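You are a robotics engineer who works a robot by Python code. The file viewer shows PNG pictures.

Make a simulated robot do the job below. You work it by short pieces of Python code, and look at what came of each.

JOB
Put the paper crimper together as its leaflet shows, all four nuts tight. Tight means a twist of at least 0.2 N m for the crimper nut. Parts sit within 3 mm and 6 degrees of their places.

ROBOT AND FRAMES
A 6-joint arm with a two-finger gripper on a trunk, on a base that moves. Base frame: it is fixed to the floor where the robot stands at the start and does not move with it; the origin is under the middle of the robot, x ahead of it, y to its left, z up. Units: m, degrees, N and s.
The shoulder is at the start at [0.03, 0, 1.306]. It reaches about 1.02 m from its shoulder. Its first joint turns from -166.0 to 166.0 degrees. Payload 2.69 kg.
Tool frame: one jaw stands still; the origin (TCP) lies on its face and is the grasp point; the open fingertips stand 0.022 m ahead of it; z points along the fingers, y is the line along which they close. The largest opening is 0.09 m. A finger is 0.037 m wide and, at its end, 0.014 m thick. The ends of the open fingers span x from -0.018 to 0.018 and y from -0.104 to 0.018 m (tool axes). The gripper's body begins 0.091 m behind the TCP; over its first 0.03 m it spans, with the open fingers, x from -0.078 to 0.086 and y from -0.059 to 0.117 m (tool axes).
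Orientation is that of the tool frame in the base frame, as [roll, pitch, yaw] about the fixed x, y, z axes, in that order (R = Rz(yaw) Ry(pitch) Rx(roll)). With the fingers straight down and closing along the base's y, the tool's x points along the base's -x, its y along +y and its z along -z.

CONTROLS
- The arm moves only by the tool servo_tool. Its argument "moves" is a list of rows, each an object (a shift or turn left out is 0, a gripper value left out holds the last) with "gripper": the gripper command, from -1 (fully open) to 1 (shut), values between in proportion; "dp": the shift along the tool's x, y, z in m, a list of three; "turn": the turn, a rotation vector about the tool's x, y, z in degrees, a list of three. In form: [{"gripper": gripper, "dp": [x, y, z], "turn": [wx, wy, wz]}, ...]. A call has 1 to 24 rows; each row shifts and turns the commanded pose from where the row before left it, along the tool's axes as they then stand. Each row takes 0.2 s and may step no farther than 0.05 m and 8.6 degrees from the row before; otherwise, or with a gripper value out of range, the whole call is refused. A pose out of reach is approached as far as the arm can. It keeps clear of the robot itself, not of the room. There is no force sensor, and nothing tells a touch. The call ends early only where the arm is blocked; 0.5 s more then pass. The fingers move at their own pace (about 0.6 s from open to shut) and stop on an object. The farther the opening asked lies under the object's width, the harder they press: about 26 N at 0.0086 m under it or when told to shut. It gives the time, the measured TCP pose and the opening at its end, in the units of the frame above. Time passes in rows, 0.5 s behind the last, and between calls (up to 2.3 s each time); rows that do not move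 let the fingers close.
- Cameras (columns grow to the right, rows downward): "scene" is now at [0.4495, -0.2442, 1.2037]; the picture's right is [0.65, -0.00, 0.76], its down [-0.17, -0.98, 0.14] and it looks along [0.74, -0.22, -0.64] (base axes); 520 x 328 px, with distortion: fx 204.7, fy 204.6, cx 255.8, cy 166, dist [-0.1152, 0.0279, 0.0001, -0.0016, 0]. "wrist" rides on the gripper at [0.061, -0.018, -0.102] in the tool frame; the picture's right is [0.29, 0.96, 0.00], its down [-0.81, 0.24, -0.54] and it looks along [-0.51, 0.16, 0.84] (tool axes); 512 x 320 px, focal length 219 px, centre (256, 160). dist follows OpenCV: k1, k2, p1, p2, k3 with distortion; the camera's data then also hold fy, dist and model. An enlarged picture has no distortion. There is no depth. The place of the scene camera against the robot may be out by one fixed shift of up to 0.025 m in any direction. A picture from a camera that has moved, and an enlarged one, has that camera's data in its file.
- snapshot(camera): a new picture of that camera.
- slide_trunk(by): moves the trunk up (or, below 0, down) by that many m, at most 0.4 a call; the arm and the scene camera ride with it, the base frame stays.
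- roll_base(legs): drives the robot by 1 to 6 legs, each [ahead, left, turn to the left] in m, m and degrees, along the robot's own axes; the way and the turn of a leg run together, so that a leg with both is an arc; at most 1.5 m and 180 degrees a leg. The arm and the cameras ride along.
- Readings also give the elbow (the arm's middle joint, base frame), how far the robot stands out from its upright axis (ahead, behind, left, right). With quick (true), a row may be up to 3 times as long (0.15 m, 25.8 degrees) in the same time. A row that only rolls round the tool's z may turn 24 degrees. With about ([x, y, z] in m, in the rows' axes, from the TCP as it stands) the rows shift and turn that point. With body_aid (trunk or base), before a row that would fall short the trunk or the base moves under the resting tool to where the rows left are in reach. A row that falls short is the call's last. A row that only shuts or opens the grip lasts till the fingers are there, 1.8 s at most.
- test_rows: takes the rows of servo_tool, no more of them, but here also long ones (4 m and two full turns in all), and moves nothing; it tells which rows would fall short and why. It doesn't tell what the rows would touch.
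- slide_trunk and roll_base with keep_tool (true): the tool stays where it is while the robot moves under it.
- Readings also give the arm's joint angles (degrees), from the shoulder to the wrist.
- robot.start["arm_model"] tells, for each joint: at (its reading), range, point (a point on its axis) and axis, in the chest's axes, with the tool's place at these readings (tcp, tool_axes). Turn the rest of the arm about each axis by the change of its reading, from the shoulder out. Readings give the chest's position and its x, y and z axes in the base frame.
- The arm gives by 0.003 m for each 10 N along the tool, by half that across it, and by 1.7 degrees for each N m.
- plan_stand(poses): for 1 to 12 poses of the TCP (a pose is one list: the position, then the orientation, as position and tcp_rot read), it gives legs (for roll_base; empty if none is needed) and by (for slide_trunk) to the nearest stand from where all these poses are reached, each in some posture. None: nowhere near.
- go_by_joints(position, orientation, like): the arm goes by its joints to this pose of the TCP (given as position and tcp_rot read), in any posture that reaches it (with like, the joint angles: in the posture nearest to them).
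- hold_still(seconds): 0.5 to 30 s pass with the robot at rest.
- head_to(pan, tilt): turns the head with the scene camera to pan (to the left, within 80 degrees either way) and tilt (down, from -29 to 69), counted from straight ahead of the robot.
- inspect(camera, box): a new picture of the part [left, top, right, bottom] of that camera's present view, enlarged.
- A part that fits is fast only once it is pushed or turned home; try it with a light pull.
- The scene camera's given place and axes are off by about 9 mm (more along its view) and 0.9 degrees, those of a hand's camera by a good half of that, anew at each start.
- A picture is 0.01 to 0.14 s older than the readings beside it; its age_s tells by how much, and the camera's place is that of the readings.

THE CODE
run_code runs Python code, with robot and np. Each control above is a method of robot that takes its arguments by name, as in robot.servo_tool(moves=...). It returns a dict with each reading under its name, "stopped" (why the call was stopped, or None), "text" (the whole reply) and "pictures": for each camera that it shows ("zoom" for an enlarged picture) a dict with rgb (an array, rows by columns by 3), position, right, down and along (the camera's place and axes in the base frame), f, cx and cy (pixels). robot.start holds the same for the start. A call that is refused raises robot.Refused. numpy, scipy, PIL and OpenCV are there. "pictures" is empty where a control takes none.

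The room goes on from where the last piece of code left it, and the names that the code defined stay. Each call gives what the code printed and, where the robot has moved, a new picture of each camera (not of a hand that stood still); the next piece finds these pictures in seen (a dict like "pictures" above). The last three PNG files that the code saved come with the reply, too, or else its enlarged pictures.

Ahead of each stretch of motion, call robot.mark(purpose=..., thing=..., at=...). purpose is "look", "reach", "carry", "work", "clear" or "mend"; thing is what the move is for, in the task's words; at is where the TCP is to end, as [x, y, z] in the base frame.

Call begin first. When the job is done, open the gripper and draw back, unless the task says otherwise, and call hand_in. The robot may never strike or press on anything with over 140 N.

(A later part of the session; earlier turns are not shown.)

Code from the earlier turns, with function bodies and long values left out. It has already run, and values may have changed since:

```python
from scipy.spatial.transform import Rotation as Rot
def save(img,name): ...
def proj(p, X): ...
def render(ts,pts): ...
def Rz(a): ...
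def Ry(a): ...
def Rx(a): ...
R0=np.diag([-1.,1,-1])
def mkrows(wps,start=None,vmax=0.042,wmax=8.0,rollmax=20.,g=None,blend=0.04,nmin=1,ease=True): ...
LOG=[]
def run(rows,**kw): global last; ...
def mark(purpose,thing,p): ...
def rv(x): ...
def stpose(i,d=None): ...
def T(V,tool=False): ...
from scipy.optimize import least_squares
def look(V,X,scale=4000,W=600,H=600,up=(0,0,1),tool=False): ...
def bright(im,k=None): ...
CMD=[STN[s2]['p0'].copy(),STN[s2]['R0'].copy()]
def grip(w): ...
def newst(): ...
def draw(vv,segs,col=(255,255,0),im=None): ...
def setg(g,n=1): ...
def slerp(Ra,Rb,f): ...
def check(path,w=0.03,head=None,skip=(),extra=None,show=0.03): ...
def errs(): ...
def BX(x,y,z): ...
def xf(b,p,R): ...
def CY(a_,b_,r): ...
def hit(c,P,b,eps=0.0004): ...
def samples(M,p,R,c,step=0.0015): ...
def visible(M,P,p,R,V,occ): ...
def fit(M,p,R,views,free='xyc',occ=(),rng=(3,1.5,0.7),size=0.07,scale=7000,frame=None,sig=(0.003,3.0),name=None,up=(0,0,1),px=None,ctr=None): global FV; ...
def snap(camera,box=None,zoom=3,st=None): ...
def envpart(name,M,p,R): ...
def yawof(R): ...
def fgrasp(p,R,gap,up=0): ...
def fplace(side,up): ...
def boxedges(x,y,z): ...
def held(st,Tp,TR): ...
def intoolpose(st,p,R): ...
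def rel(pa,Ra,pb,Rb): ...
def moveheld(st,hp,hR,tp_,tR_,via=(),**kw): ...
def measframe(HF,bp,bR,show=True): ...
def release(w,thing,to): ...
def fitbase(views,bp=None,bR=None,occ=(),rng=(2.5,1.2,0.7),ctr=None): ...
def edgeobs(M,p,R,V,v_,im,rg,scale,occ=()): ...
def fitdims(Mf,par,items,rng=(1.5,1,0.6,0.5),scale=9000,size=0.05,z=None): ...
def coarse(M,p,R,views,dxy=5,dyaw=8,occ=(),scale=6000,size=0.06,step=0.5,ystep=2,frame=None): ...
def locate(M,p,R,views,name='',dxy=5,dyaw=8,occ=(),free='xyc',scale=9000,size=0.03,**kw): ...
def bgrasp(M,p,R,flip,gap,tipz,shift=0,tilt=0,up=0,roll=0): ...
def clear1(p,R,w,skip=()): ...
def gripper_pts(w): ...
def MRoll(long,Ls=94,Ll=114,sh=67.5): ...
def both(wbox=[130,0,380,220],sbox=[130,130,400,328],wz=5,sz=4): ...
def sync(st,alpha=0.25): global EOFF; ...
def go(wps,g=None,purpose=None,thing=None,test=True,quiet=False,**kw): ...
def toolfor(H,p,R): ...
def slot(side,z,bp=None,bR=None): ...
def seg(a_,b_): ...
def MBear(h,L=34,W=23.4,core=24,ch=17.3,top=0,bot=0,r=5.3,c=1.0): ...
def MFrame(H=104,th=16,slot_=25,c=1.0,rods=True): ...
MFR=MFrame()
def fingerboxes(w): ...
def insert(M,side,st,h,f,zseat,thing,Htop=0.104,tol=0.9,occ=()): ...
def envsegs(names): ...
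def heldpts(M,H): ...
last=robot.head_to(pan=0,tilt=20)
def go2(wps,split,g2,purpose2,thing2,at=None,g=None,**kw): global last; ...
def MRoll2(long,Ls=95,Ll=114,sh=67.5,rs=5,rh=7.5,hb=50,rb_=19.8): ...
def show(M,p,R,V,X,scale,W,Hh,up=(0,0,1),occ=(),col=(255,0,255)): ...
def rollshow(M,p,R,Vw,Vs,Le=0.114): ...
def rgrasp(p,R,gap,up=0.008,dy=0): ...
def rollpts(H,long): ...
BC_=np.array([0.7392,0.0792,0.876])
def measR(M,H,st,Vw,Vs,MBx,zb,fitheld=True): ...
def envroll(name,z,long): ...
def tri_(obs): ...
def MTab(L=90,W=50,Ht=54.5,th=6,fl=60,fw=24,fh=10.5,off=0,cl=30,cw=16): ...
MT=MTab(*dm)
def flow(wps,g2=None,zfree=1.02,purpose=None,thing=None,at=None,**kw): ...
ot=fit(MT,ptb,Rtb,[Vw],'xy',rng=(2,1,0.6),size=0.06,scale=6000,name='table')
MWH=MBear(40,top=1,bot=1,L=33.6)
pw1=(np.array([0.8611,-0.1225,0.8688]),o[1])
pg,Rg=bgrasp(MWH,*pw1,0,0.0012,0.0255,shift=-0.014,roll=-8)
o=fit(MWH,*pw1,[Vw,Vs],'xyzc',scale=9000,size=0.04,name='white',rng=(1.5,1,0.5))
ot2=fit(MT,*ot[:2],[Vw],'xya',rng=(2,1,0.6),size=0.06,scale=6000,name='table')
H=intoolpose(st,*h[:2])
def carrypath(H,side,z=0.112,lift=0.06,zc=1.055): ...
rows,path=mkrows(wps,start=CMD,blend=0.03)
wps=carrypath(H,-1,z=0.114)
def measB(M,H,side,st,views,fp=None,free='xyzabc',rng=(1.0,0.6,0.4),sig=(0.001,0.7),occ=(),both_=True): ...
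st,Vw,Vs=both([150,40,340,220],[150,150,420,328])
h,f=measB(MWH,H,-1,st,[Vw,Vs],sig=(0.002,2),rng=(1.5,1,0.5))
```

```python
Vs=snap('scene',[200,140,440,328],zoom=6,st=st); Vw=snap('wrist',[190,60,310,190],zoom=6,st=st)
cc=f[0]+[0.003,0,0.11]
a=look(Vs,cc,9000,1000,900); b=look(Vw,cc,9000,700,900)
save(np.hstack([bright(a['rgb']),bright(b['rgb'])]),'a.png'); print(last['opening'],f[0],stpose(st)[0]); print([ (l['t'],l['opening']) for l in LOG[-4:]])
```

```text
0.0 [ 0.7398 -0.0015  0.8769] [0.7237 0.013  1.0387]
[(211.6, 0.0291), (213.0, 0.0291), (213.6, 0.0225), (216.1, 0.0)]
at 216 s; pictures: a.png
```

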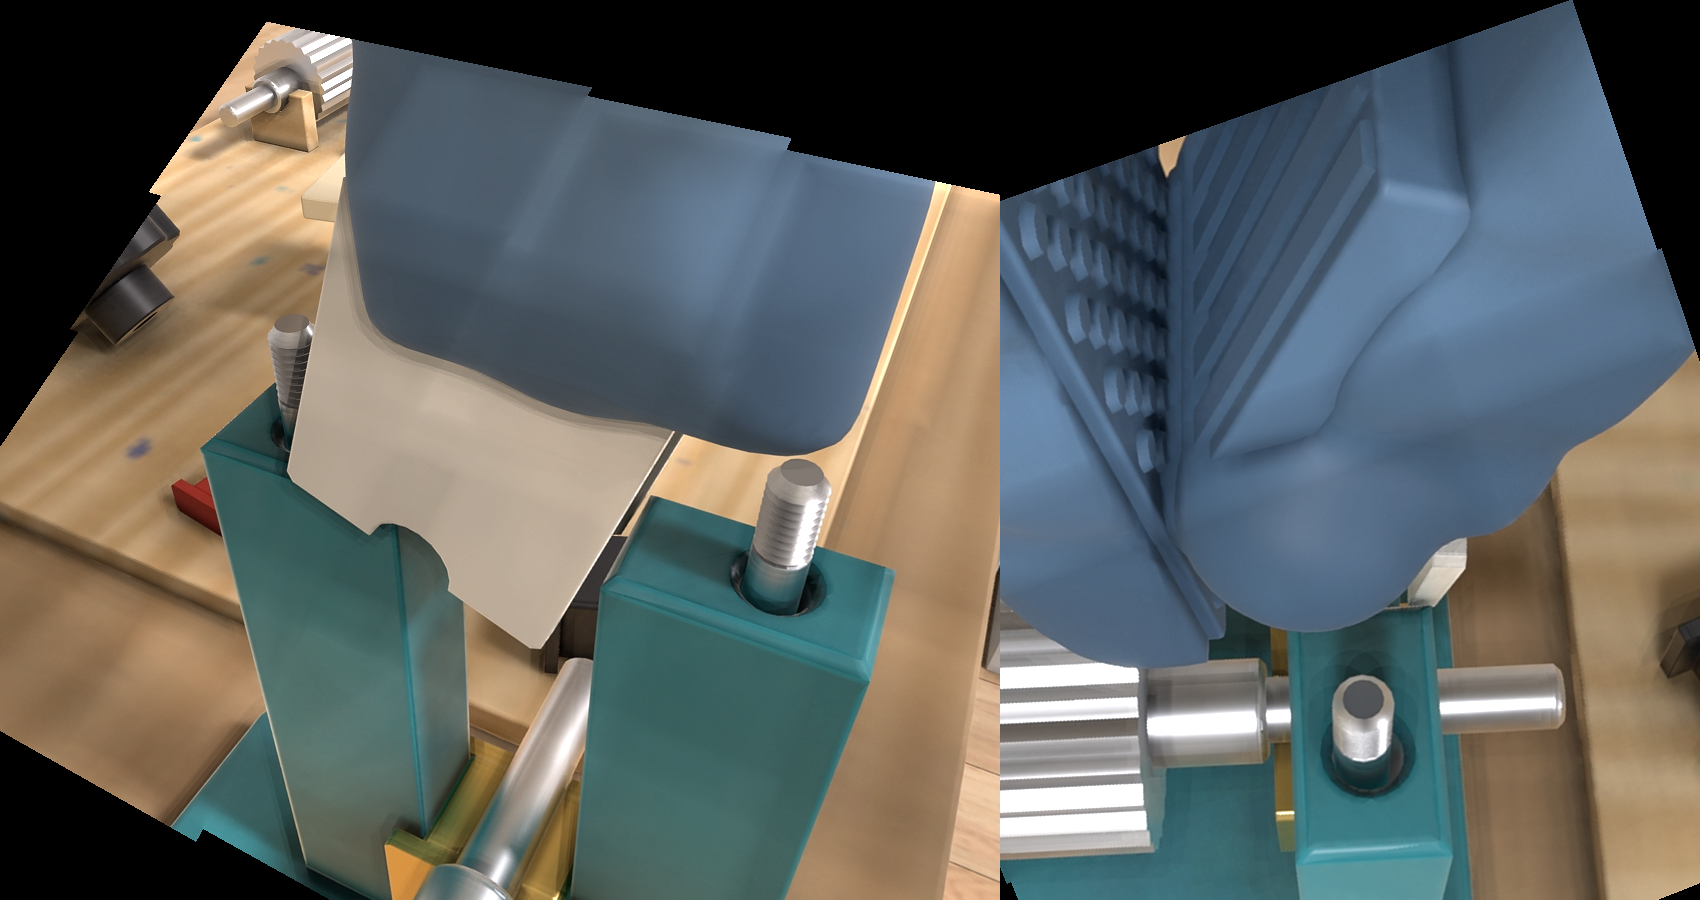

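```python
pts2=np.array([(291,477),(371,534),(449,590),(535,648)],float); pts3=np.array([(15.9,11.7,0),(5.3,11.7,0),(-5.3,11.7,0),(-15.9,11.7,0)])/1000
lines=[((16.8,11.7,2),(16.8,11.7,38),(343,180)),((16.8,11.7,2),(16.8,11.7,38),(300,410)),((-16.8,11.7,2),(-16.8,11.7,38),(676,432)),((-16.8,11.7,2),(-16.8,11.7,38),(575,592))]
def res(x):
    p=f[0]+x[:3]; R=rv(x[3:]); r_=list((proj(a,p+pts3@R.T)[0]-pts2).ravel())
    for u,v,q in lines:
        uv=proj(a,p+np.array([u,v])/1000@R.T)[0]; d=uv[1]-uv[0]; d/=np.linalg.norm(d); r_.append(d[0]*(q[1]-uv[0][1])-d[1]*(q[0]-uv[0][0]))
    return np.r_[r_,x[1]/0.002,x[3]/0.05,x[5]/0.05]
sol=least_squares(res,[0.008,0,0.103,0,-0.3,0],x_scale=[.001]*3+[.02]*3); print(np.round(sol.x[:3]*1000,1),np.round(np.degrees(sol.x[3:]),1),np.round(sol.fun,1))
V_old=Vs; Vs['w']=0.0; Vw['w']=0.0
wp=fit(MWH,f[0]+sol.x[:3],rv(sol.x[3:]),[Vs,Vw],'xyzabc',scale=9000,size=0.045,rng=(0.8,0.5),name='white',sig=(0.001,2),occ=[xf(b,*f[:2]) for b in MFR['boxes']]); print(rel(*wp[:2],*f[:2])); save(wp[2],'a.png')
import matplotlib; matplotlib.use('Agg'); import matplotlib.pyplot as plt
```

```text
[  5.9   2.6 103.7] [  0.9 -17.8  -3.9] [ 1.6  1.5 -1.1 -1.1  1.  -0.8 -1.9 -0.4 -0.3  1.4  0.4 -2.1  1.3  0.3 -1.4]
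fit white p [0.7461 0.0009 0.98  ] d mm [ 0.47 -0.21 -0.62] deg [-0.12 -0.06  0.49] n [95, 1] inl 1.00
(array([  6.38,   2.32, 103.05]), array([  0.79, -17.9 ,  -4.1 ]))
Traceback (most recent call last):
  File "code137", line 11, in <module>
    import matplotlib; matplotlib.use('Agg'); import matplotlib.pyplot as plt
    ^^^^^^^^^^^^^^^^^
ModuleNotFoundError: No module named 'matplotlib'
at 216 s; pictures: a.png
```

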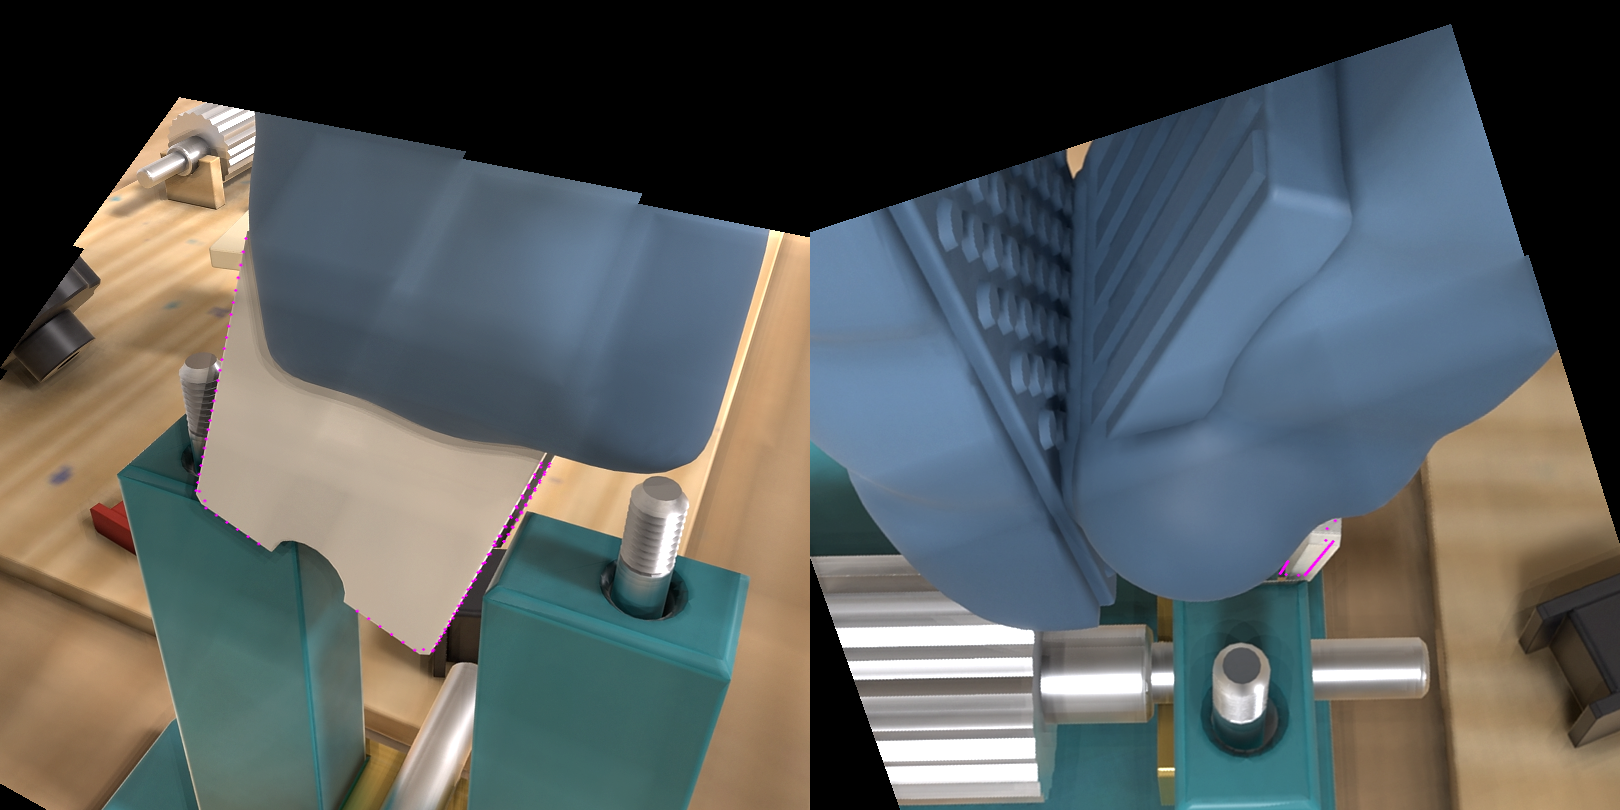

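```python
sync(st)
mark('mend','white bearing',CMD[0]+[0,0,0.002])
run([{'gripper':grip(0.036)}])
go([(CMD[0]+[0,0,0.002],CMD[1])],vmax=0.001); errs()
def seew(wp,f,rng=(1.5,0.8,0.5),sig=(0.002,4)):
    st=newst(); Vs=snap('scene',[200,140,440,328],zoom=6,st=st); Vw=snap('wrist',[170,60,310,210],zoom=6,st=st)
    wp=fit(MWH,*wp[:2],[Vs,Vw],'xyzabc',scale=9000,size=0.045,rng=rng,name='white',sig=sig,occ=[xf(b,*f[:2]) for b in MFR['boxes']])
    f=fit(MFR,*f[:2],[Vs,Vw],'xyzc',scale=8046,size=0.0435,name='frame',occ=[xf(b,*wp[:2]) for b in MWH['boxes']],rng=(1.5,1.0,0.5),ctr=[-0.005,0,0.1])
    print(rel(*wp[:2],*f[:2])); save(wp[2],'a.png'); return st,Vw,Vs,wp,f
st,Vw,Vs,wp2,f=seew(wp,f)
```

```text
p [0.7233 0.0128 1.04  ] open 0.0359 J [-13.2, -8.6, 0.0, 124.6, -7.4, 64.3, 17.8] err mm [-0.4 -0.2 -0.7] rot [ 0.09 -0.06  0.11]
settled err mm [-0.4  0.1 -0.8] rot [ 0.02 -0.08 -0.  ]
fit white p [0.7461 0.0011 0.9801] d mm [-0.03  0.24  0.19] deg [ 1.59 -0.7   1.19] n [68, 61] inl 0.87
fit frame p [ 0.7392 -0.0012  0.8771] d mm [-0.56  0.28  0.17] deg [ 0.    0.   -0.08] n [292, 155] inl 0.89
(array([  6.9 ,   2.29, 103.07]), array([  2.59, -18.55,  -3.08]))
at 218 s; pictures: scene, wrist, a.png
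```

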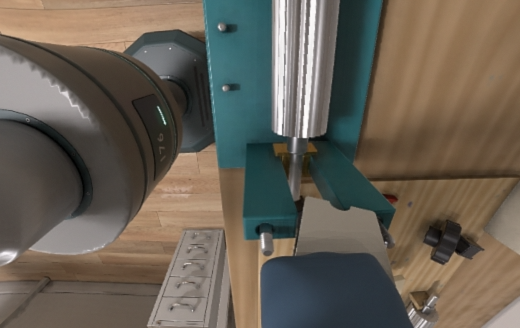

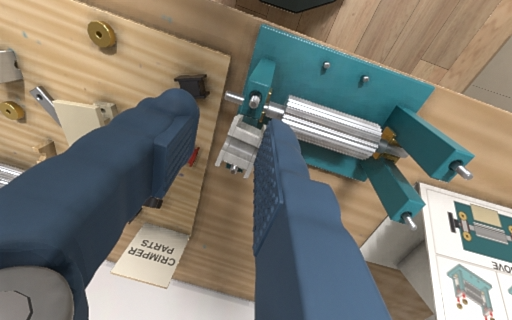

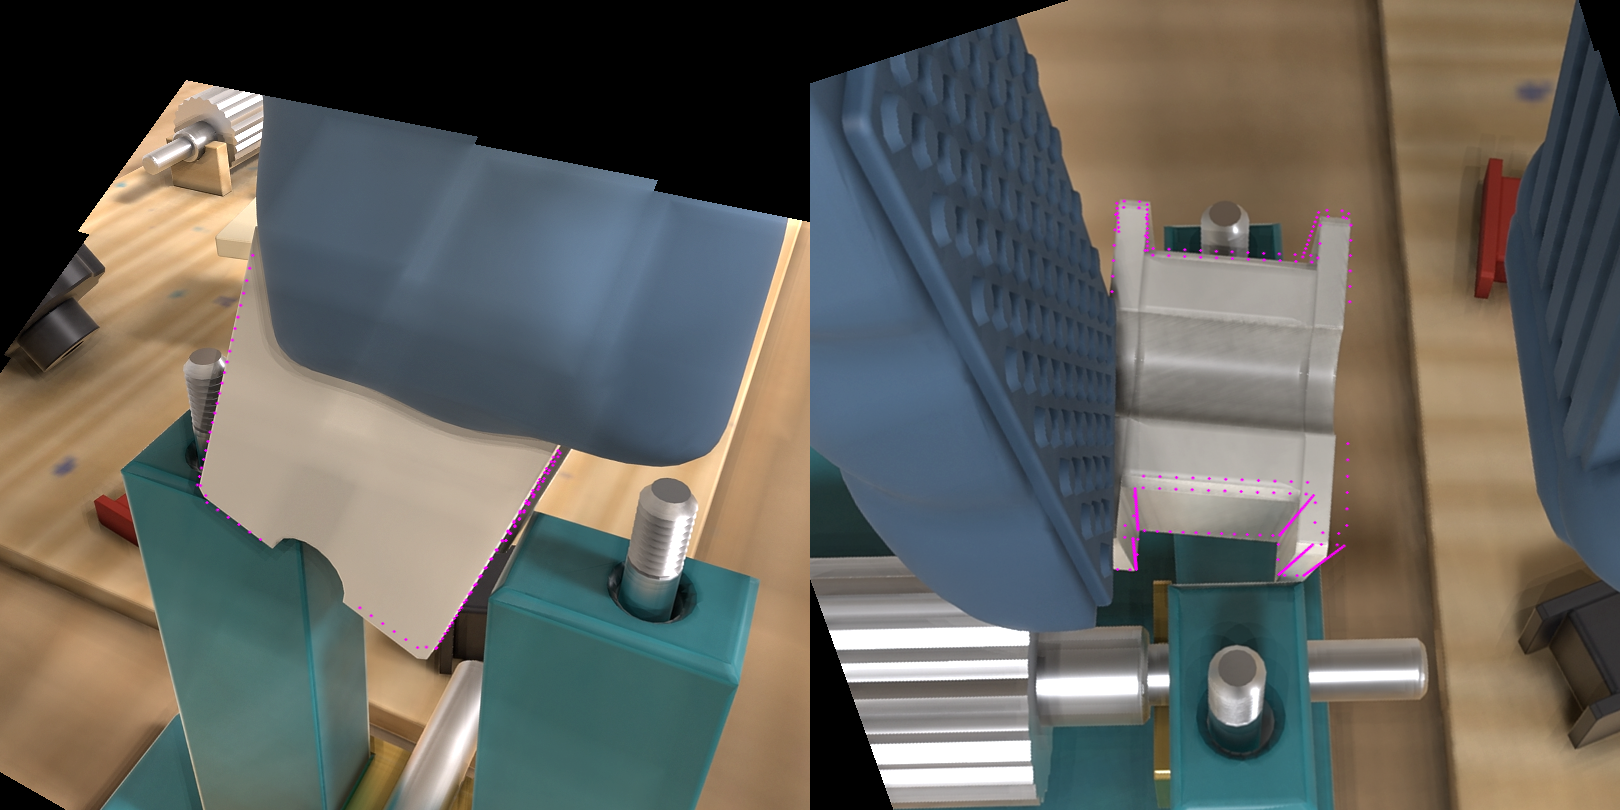

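```python
focc=[xf(b,*f[:2]) for b in MFR['boxes']]
best=[]
for d0 in ([0,0,0],[0,0,-3],[-2,-1,-3],[-1,-2,-2]):
    w_=fit(MWH,wp2[0],rv(np.radians(d0))@wp2[1],[Vs,Vw],'xyzabc',scale=9000,size=0.045,rng=(2,1.5,1,0.7,0.5),name='white',sig=(0.004,8),occ=focc); print(rel(*w_[:2],*f[:2])); best.append(w_)
wp3=best[2]; save(wp3[2],'a.png')
pt,Rt=stpose(st); print('tip corners in white frame',[np.round(wp3[1].T@(pt+Rt@[x,-0.0007,0.022]-wp3[0])*1000,1) for x in (-0.015,0,0.015)])
```

```text
fit white p [0.7468 0.0014 0.9786] d mm [ 0.71  0.27 -1.52] deg [ 0.27 -0.12  1.08] n [93, 68] inl 0.88
(array([  7.62,   2.55, 101.55]), array([  3.04, -18.64,  -2.05]))
fit white p [0.7456 0.0017 0.9803] d mm [-0.52  0.57  0.14] deg [0.58 0.08 0.23] n [91, 92] inl 0.95
(array([  6.38,   2.86, 103.21]), array([  2.71, -18.51,  -5.92]))
fit white p [0.7456 0.0017 0.9803] d mm [-0.48  0.56  0.12] deg [2.59 1.01 0.1 ] n [78, 89] inl 0.91
(array([  6.42,   2.85, 103.18]), array([  2.67, -18.53,  -6.05]))
fit white p [0.7456 0.0016 0.9802] d mm [-0.47  0.5   0.04] deg [ 1.52  2.11 -0.96] n [74, 89] inl 0.93
(array([  6.43,   2.8 , 103.11]), array([  2.57, -18.46,  -6.1 ]))
tip corners in white frame [array([ 4.9, 10. , 38.1]), array([-9.4,  8.6, 42.5]), array([-23.7,   7.3,  46.9])]
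at 218 s; pictures: a.png
```

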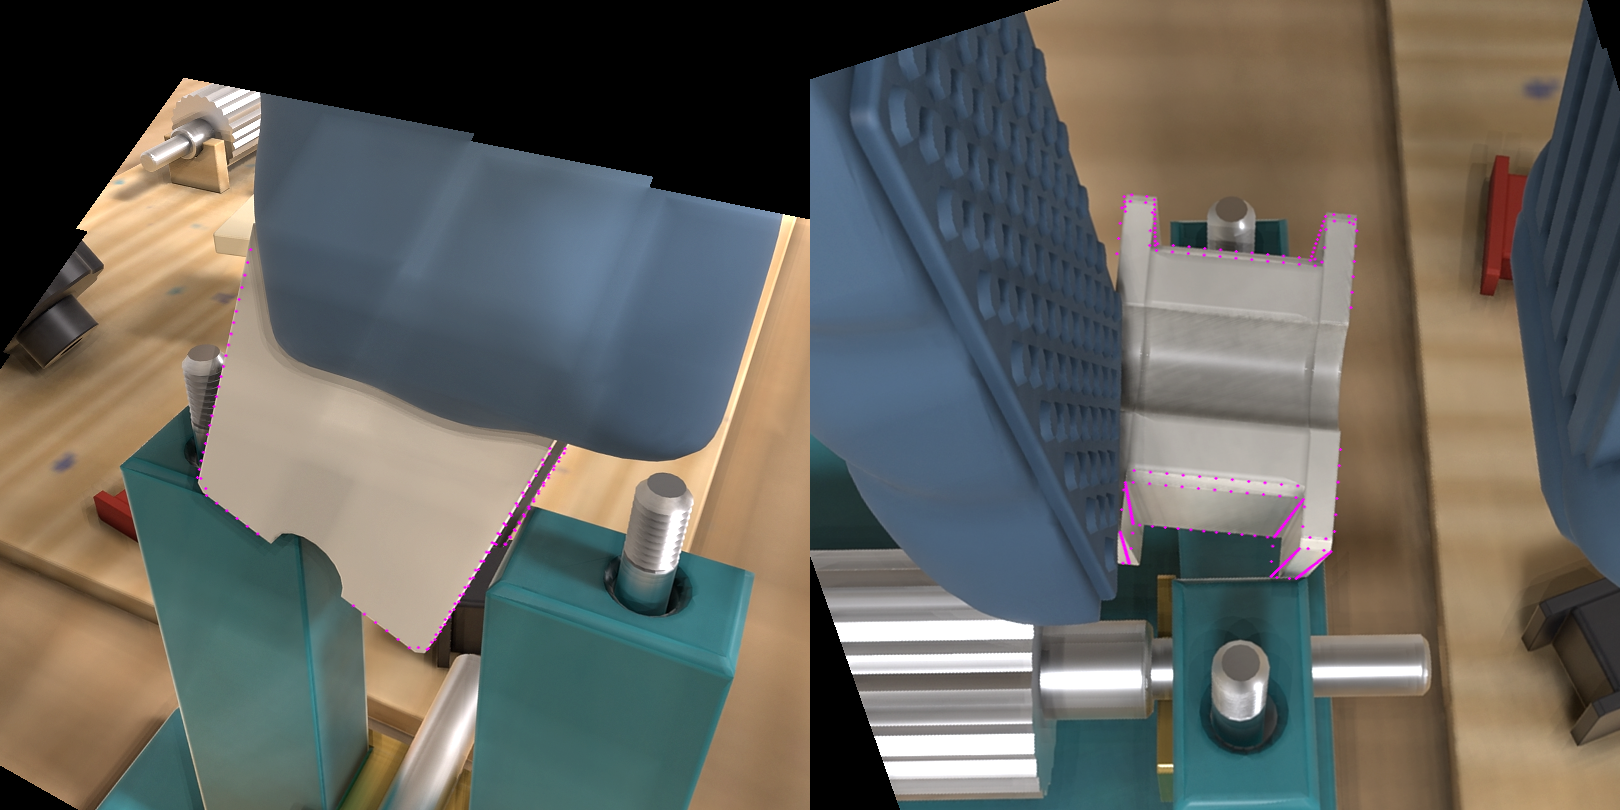

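```python
Xc=wp3[0]+wp3[1]@[0,0.0117,0.01]
def faceimg(V):
    U,Vv=np.meshgrid(np.linspace(0.035,-0.035,900),np.linspace(0.045,-0.02,836))
    return bright(render(T(V),wp3[0]+np.stack([U,np.full(U.shape,0.0117),Vv],-1)@wp3[1].T))
A_,B_=faceimg(V_old),faceimg(Vs)
save(np.hstack([A_,np.dstack([A_[...,0],B_[...,1],B_[...,2]])]),'a.png')
```

```text
at 218 s; pictures: a.png
```

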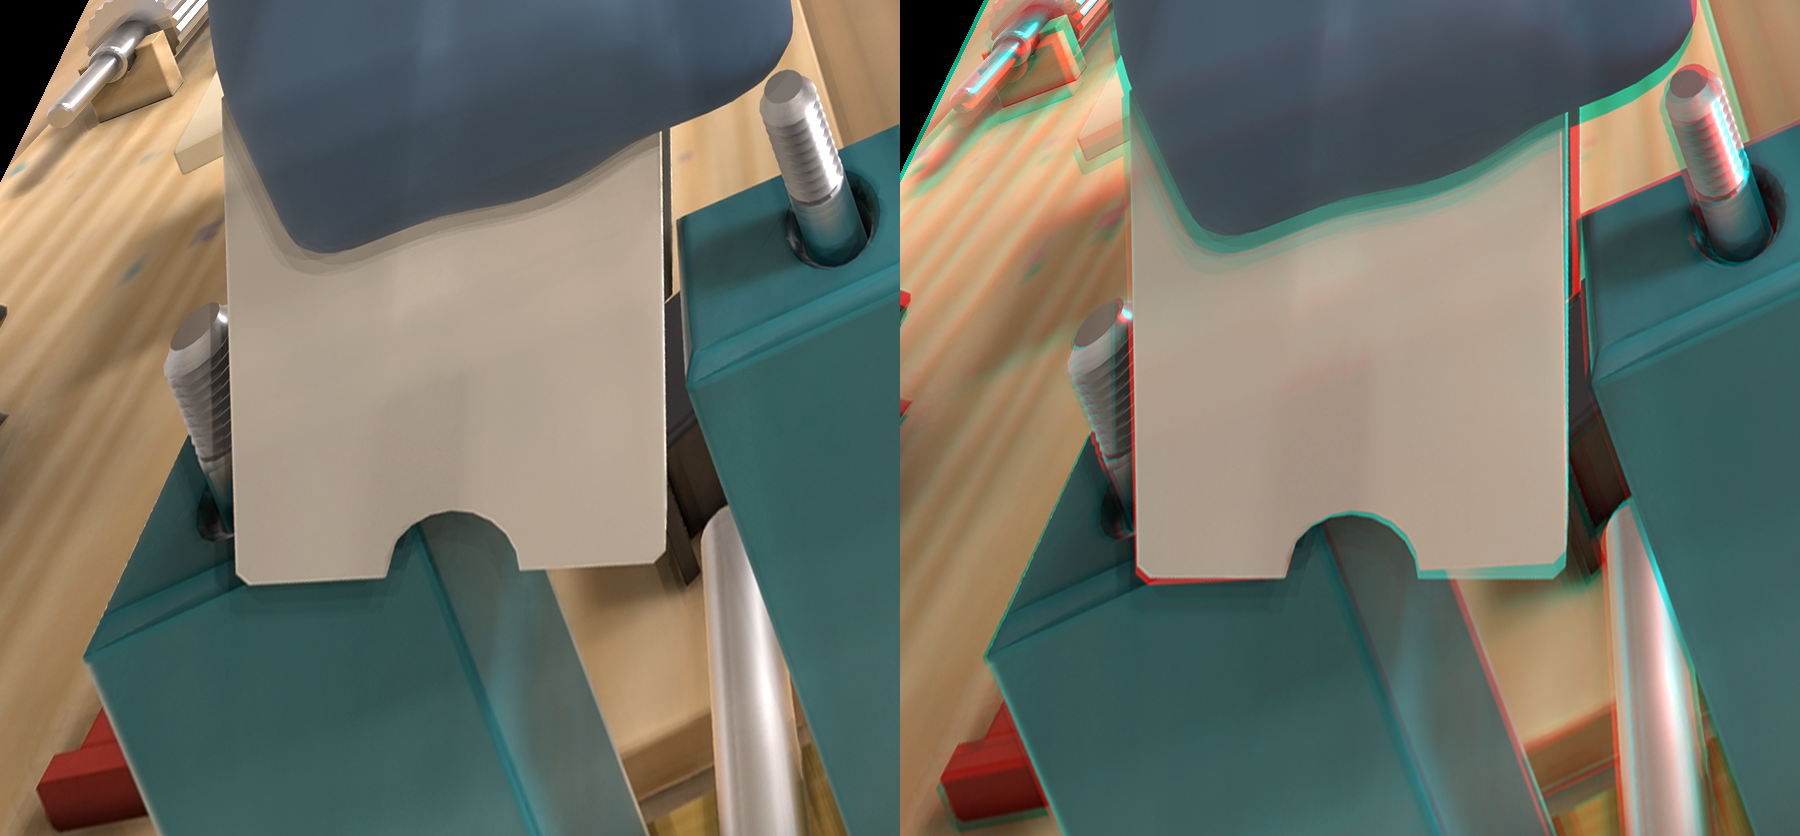

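```python
pt,Rt=stpose(st)
vv=look(Vw,pt+Rt@[0,0,0.018],22000,900,1100,up=-Rt[:,0])
segs=[[pt+Rt@[x,-0.0007,z] for x,z in [(-0.015,0.005),(-0.015,0.022),(0.015,0.022),(0.015,0.005)]]]+[[pt+Rt@[x,-0.0007,0.022]] for x in (-0.012,0,0.012)]
v2=look(Vs,pt+Rt@[0,0.005,0.018],20000,1000,1100,up=-Rt[:,2])
segs2=[[pt+Rt@[x,y,z] for x,z in [(-0.015,0.005),(-0.015,0.022),(0.015,0.022),(0.015,0.005)]] for y in (0,0.006)]
save(np.hstack([draw(vv,segs),draw(v2,segs2)]),'a.png')
```

```text
at 218 s; pictures: a.png
```

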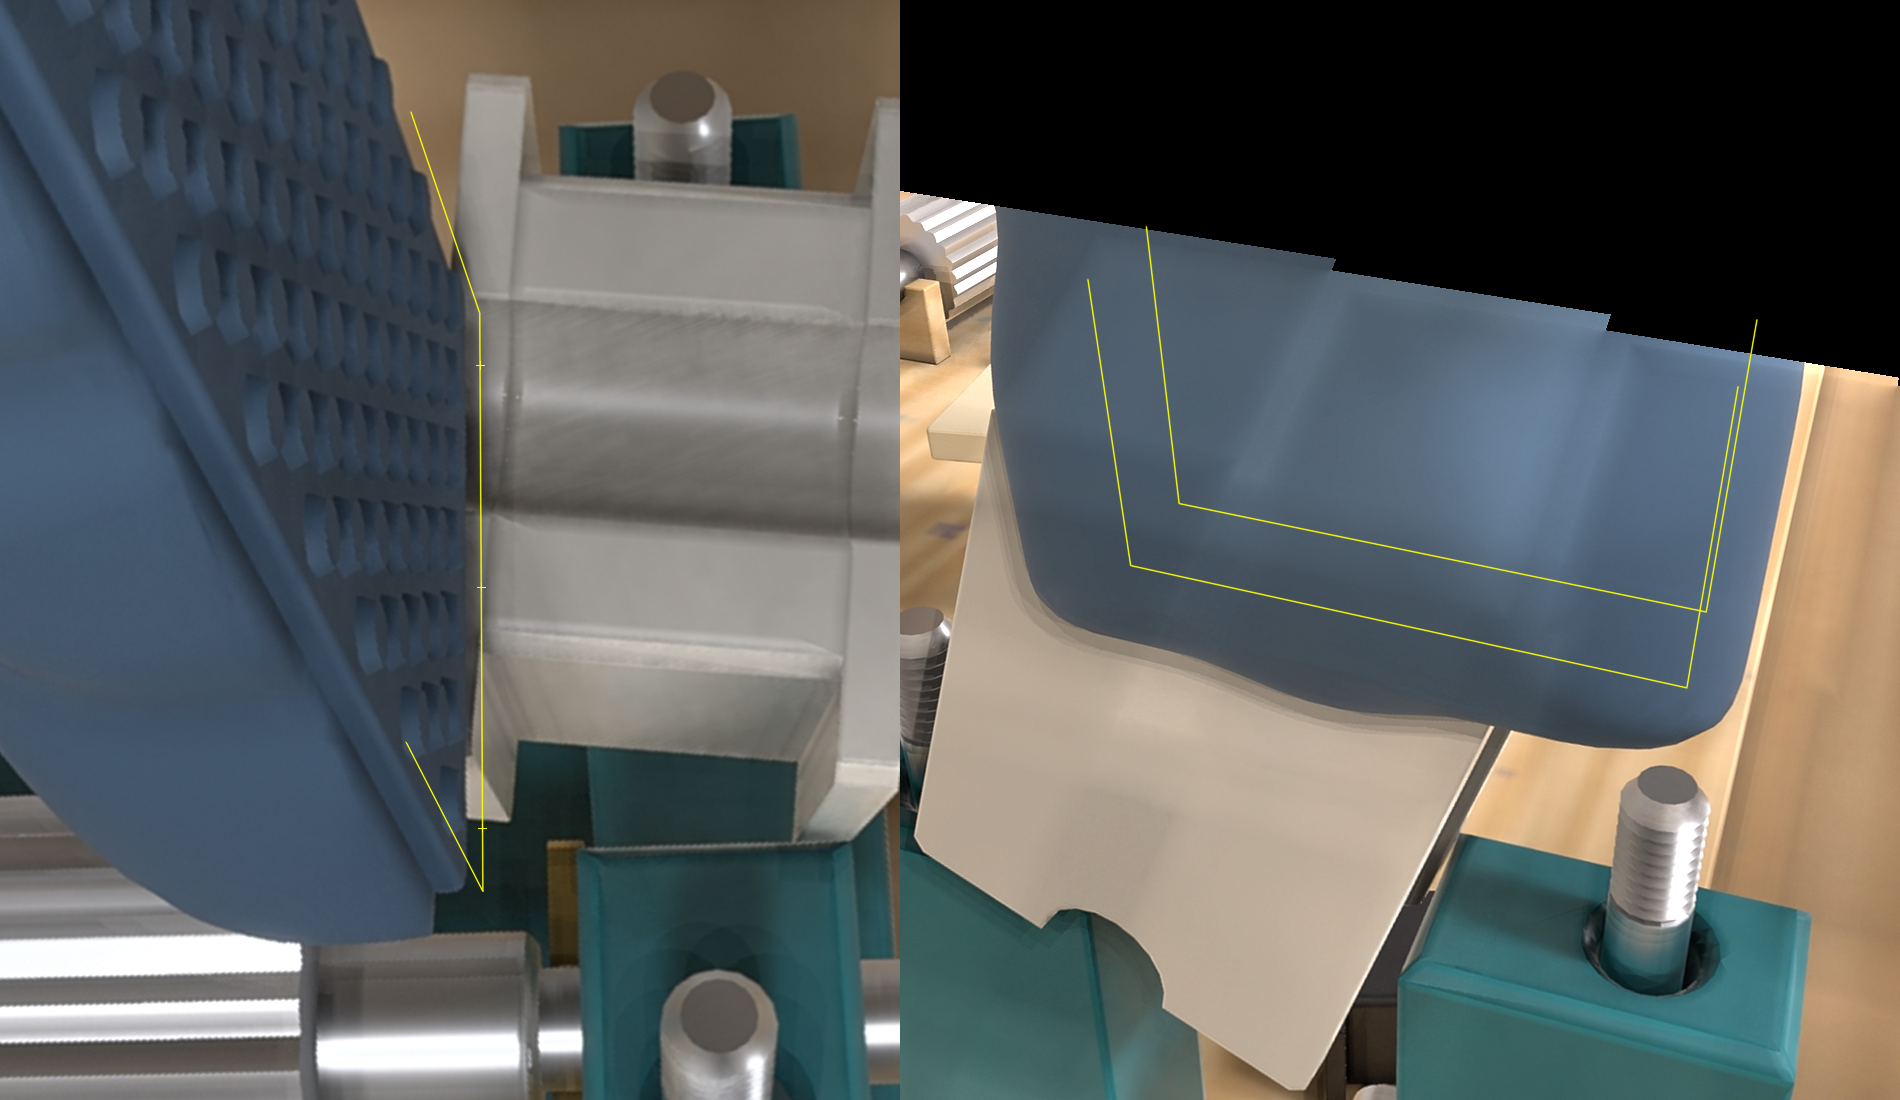

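```python
Wp,WR=wp3[0].copy(),wp3[1].copy(); CT=np.array([-0.0155,0.0002,0.0215])
def relw(st,Wp,WR):
    pt,Rt=stpose(st); e=Rot.from_matrix(WR.T@Rt@R0.T).as_euler('ZYX',degrees=True)
    return np.round(WR.T@(pt+Rt@CT-Wp)*1000,1),np.round([-e[0],-e[1],e[2]],1)
c0w,e0w=relw(st,Wp,WR); print(c0w,e0w)
def wpose(c,e,Wp,WR):
    Rt=WR@Rz(-e[0])@Ry(-e[1])@Rx(e[2])@R0; return Wp+WR@(np.array(c)/1000)-Rt@CT,Rt
c1w=c0w+[0,-1.2,-0.2]; e1w=np.array([13,e0w[1]+3,-5.])
e2w=np.array([13,9,-2.])
seq1=[wpose(c0w+(c1w-c0w)*min(1,2*u),e0w+(e1w-e0w)*u,Wp,WR) for u in np.linspace(0,1,5)[1:]]
seq2=[wpose(c1w,e1w+(e2w-e1w)*u,Wp,WR) for u in np.linspace(0,1,6)[1:]]
check(seq1+seq2,0.036,show=0.03)
rows,path=mkrows(seq1+seq2,start=CMD,wmax=3,rollmax=3); print(robot.test_rows(moves=rows[:24])['text'][:300])
```

```text
[ 5.4 11.  38.3] [ -5.4 -17.1  -8.4]
J range [-16. -22. 125. -17.  38.  19.] [ -7.  -9. 141.   1.  63.  49.]
[(('mov', 'rod0'), 17, 8), (('fix', 'rod0'), 20, 8), (('mov', 'fR:0'), 25, 8), (('fix', 'fR:0'), 28, 8)]
every row is in reach
at 218 s; pictures: scene, wrist
```

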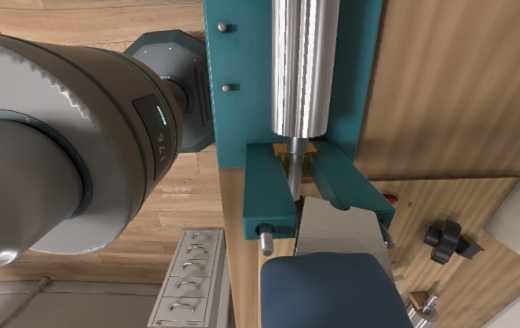

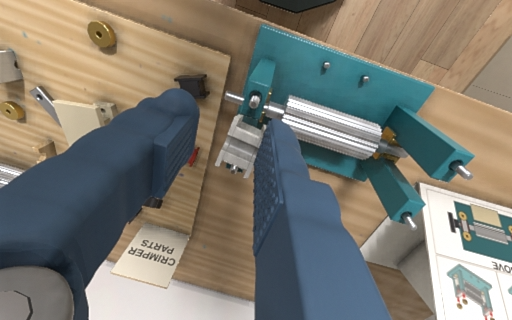

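```python
sync(st); mark('mend','white bearing',seq2[-1][0])
go(seq1,wmax=4,vmax=0.003,blend=0.0001); errs()
st,Vw,Vs,wp4,f=seew(wp3,f,rng=(2,1.5,1,0.7,0.5),sig=(0.003,6)); print(relw(st,*wp4[:2]))
```

```text
p [0.7229 0.0126 1.0397] open 0.0359 J [-7.5, -10.9, 0.0, 126.6, 1.5, 60.4, 26.1] err mm [-0.3 -1.   0.4] rot [ 0.34  0.03 -0.14]
settled err mm [ 0.2 -0.4  0. ] rot [ 0.33  0.15 -0.1 ]
fit white p [0.7471 0.0014 0.9795] d mm [ 1.55 -0.24 -0.75] deg [ 1.72 -2.86 -7.25] n [52, 87] inl 0.95
fit frame p [ 0.7389 -0.0011  0.8769] d mm [-0.26  0.17 -0.13] deg [0.   0.   0.06] n [273, 201] inl 0.77
(array([  8.23,   2.41, 102.56]), array([  3.32, -21.49, -13.52]))
(array([ 5.2, 10. , 39. ]), array([  5.9, -17.5,  -4.9]))
at 220 s; pictures: scene, wrist, a.png
```

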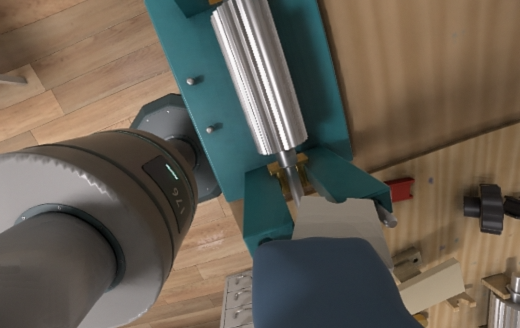

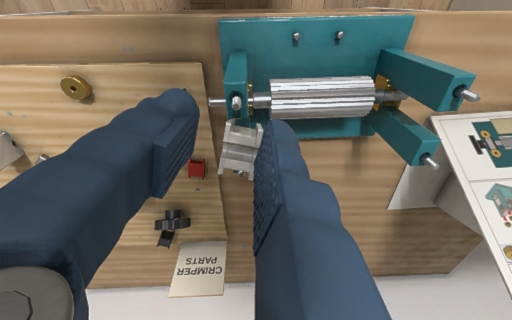

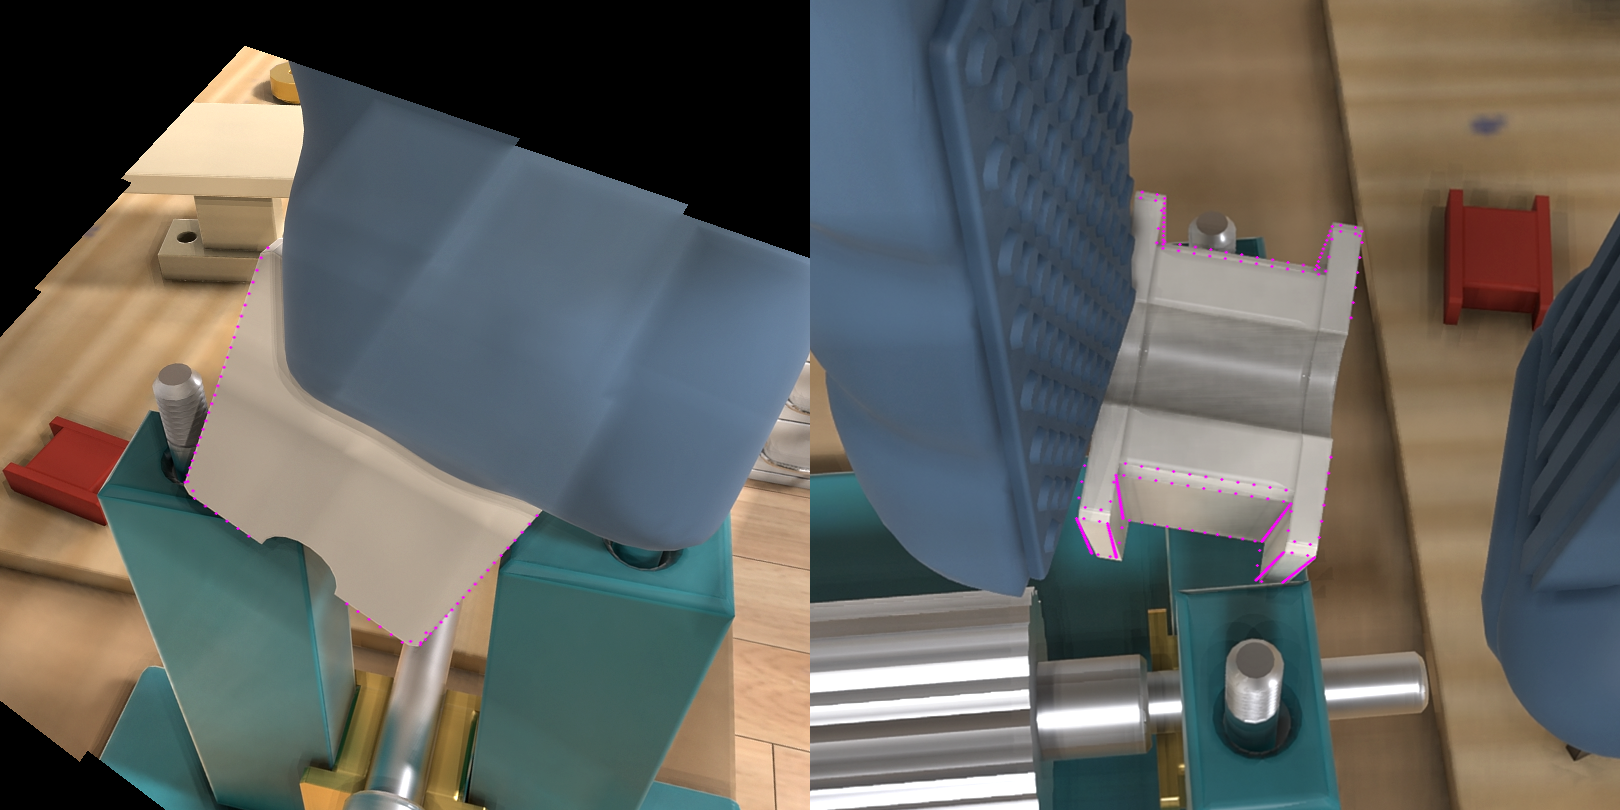

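```python
Wp,WR=wp4[0].copy(),wp4[1].copy(); c0w,e0w=relw(st,Wp,WR)
def seqw(keys,n=5):
    out=[]
    for (ca,ea),(cb,eb) in zip(keys[:-1],keys[1:]):
        out+=[wpose(np.array(ca)+(np.array(cb)-ca)*u,np.array(ea)+(np.array(eb)-ea)*u,Wp,WR) for u in np.linspace(0,1,n+1)[1:]]
    return out
K=[(c0w,e0w),((4.9,10,38.2),(20,-11,-3)),((4.6,10,37.5),(21,14,0)),((4.6,12.5,37),(2,14,0)),((16,12.3,28),(0,4,0))]
sq=seqw(K)
for w_ in (0.036,0.044): check(sq,w_,show=0.02)
print(robot.test_rows(moves=mkrows(sq[:10],start=CMD,wmax=4)[0][:24])['text'][:300]); print([j['range'] for j in robot.start['arm_model']['joints']] if 'joints' in robot.start['arm_model'] else robot.start['arm_model'])
```

```text
J range [-23. -26. 127. -35.  29.  28.] [ -6. -11. 147.   4.  59.  86.]
[(('mov', 'rod0'), 7, 9), (('mov', 'fR:0'), 13, 9), (('fix', 'rod0'), 18, 15)]
J range [-23. -26. 127. -35.  29.  28.] [ -6. -11. 147.   4.  59.  86.]
[(('mov', 'rod0'), 14, 9), (('mov', 'fR:0'), 15, 9), (('fix', 'rod0'), 18, 15)]
every row is in reach
{'at': [45.88, 26.03, 0.0, 119.73, 0.02, 34.16, -45.9], 'range': [[-164.0, 164.0], [-84.0, 118.0], [0.0, 0.0], [2.0, 147.0], [-164.0, 164.0], [-115.0, 115.0], [-172.0, 172.0]], 'point': [[0.0277, 0.002, -0.1724], [0.0273, 0.0023, 0.0007], [0.0643, -0.0359, 0.1102], [0.1752, -0.1504, 0.3484], [0.2451, -0.2224, 0.2719], [0.3452, -0.3256, 0.0618], [0.3455, -0.3258, -0.0082]], 'axis': [[0.0021, -0.0017, -1.0], [0.7179, 0.6962, 0.0003], [0.0, 0.0, 0.0], [0.7179, 0.6962, 0.0003], [0.3934, -0.4054, -0.8252], [0.7181, 0.696, 0.0004], [0.0032, -0.0026, -1.0]], 'slides': [False, False, False, False, False, False, False], 'tcp': [0.346, -0.3262, -0.1762], 'tool_axes': [[-1.0, -0.0001, -0.0032], [-0.0001, 1.0, -0.0026], [0.0032, -0.0026, -1.0]]}
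at 220 s; pictures: scene, wrist
```

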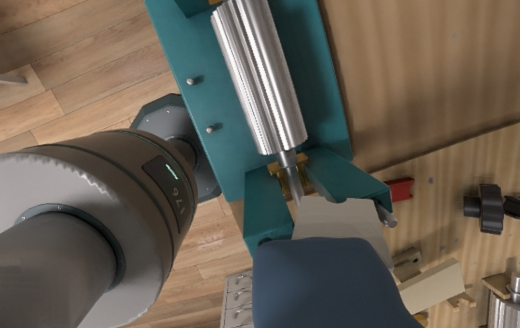

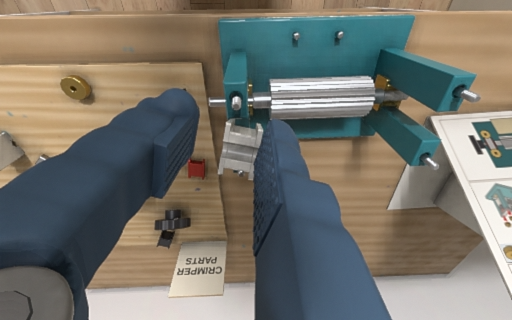

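```python
sync(st)
sq=seqw([(c0w,e0w),((5.1,10.2,38.3),(21,-12,-3))],4)
go(sq,g=grip(0.04),wmax=4,vmax=0.003,blend=0.0001); errs()
st,Vw,Vs,wp5,f=seew(wp4,f,rng=(2,1.5,1,0.7,0.5),sig=(0.003,6)); print(relw(st,*wp5[:2]))
```

```text
p [0.7219 0.0165 1.0382] open 0.0400 J [-6.3, -14.5, 0.0, 130.7, 4.6, 53.5, 38.1] err mm [-1.1  0.6  0.7] rot [0.04 0.42 0.25]
settled err mm [-0.4  0.8  0.1] rot [-0.14  0.22  0.16]
fit white p [0.7476 0.0013 0.9798] d mm [ 0.46 -0.15  0.31] deg [ 0.93 -1.87 -3.9 ] n [20, 42] inl 0.90
fit frame p [ 0.7383 -0.0009  0.8776] d mm [-0.67  0.2   0.65] deg [ 0.    0.   -0.24] n [196, 255] inl 0.82
(array([  9.34,   2.09, 102.23]), array([  3.75, -23.38, -17.27]))
(array([ 4.5, 11.1, 38.3]), array([ 17. , -14.1,  -3.7]))
at 221 s; pictures: scene, wrist, a.png
```

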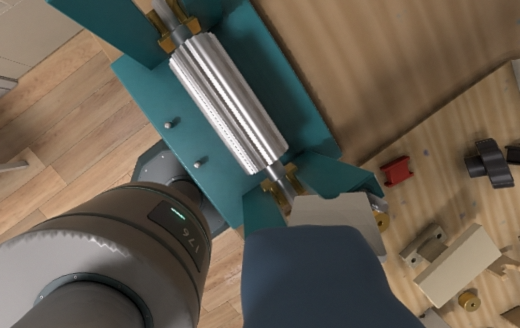

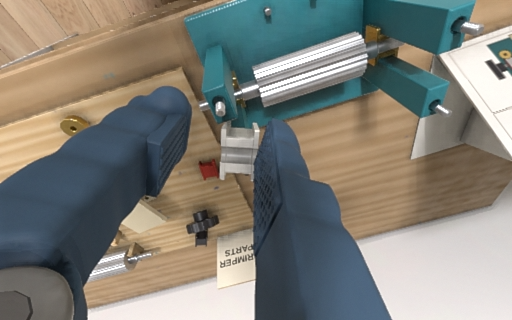

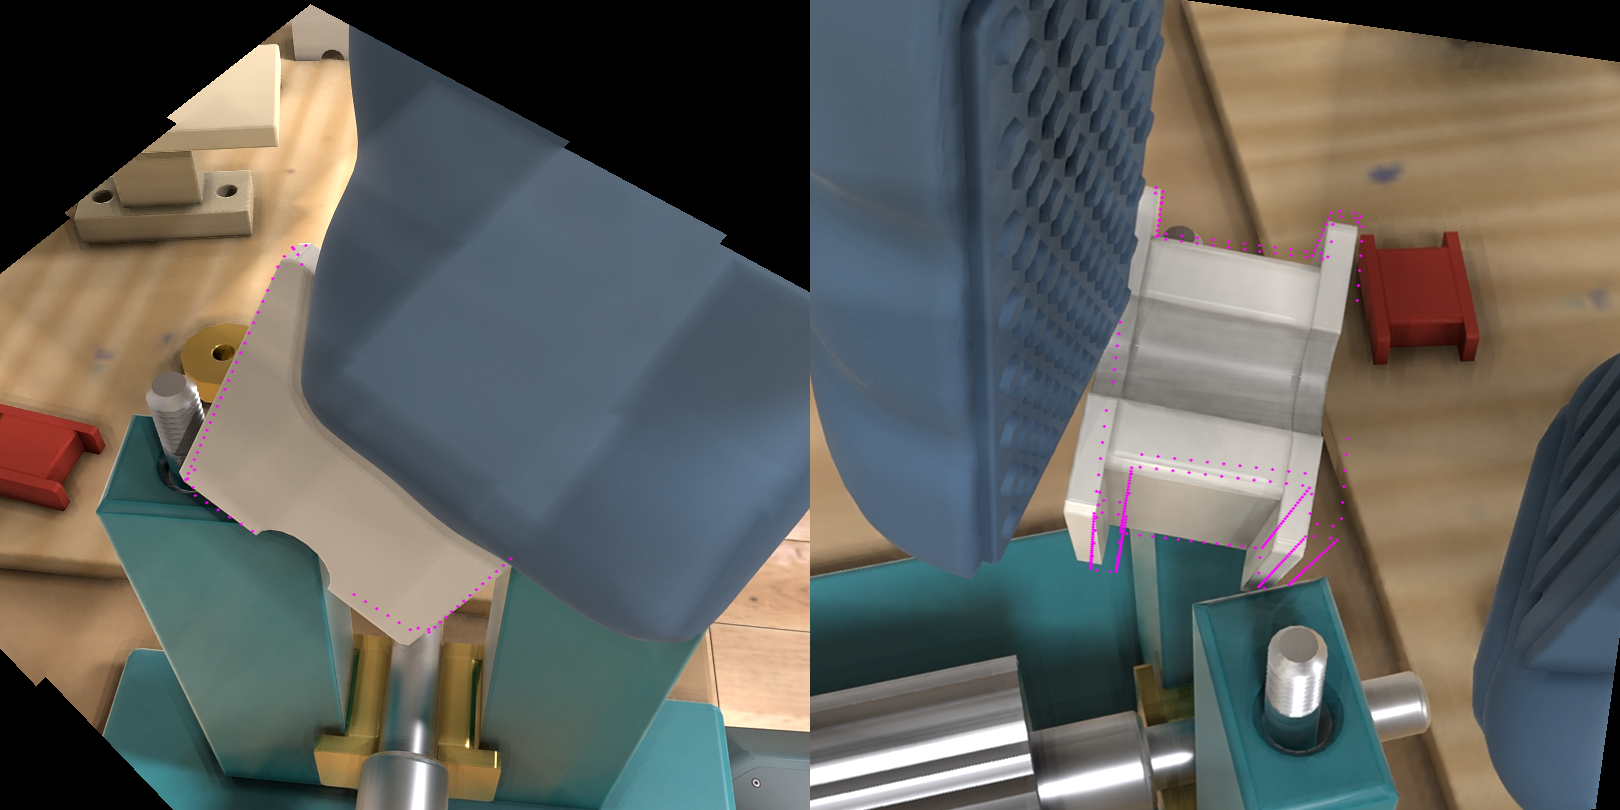

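```python
def refit(wp,Vs,Vw,f,starts=([0,0,0],[0,0,-3],[0,0,-6],[0,-2,-6],[0,0,3]),piv=[0.005,0.005,0.02]):
    focc=[xf(b,*f[:2]) for b in MFR['boxes']]; out=[]
    for d0 in starts:
        R=wp[1]@rv(np.radians(d0)); p=wp[0]+wp[1]@piv-R@piv
        w_=fit(MWH,p,R,[Vs,Vw],'xyzabc',scale=9000,size=0.045,rng=(2,1.5,1,0.7,0.5),name='white',sig=(0.004,8),occ=focc); print(rel(*w_[:2],*f[:2])); out.append(w_)
    return out
outs=refit(wp5,Vs,Vw,f); save(outs[2][2],'a.png'); print(relw(st,*outs[2][:2]))
```

```text
fit white p [0.748  0.0019 0.9802] d mm [0.41 0.66 0.35] deg [ 0.1  -1.5  -5.05] n [52, 83] inl 0.97
(array([  9.75,   2.75, 102.57]), array([  3.04, -25.07, -22.23]))
fit white p [0.748  0.002  0.9802] d mm [0.58 0.34 0.4 ] deg [-1.08 -1.53 -2.29] n [48, 92] inl 0.95
(array([  9.77,   2.75, 102.56]), array([  3.11, -25.11, -22.22]))
fit white p [0.748  0.002  0.9802] d mm [ 0.69 -0.    0.49] deg [-2.33 -1.47  0.4 ] n [47, 91] inl 0.96
(array([  9.75,   2.76, 102.59]), array([  3.09, -25.1 , -22.27]))
fit white p [0.748  0.002  0.9802] d mm [0.04 0.23 0.35] deg [-1.67  0.39  0.73] n [47, 93] inl 0.96
(array([  9.77,   2.75, 102.56]), array([  3.14, -25.11, -22.19]))
fit white p [0.7483 0.0012 0.9797] d mm [ 0.49  0.23 -0.17] deg [ 1.31 -0.82 -2.6 ] n [23, 51] inl 0.84
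(array([ 10.  ,   1.99, 102.12]), array([  3.99, -24.2 , -17.13]))
(array([ 4.8,  9.8, 38.2]), array([ 12.1, -16.4,  -2.9]))
at 221 s; pictures: a.png
```

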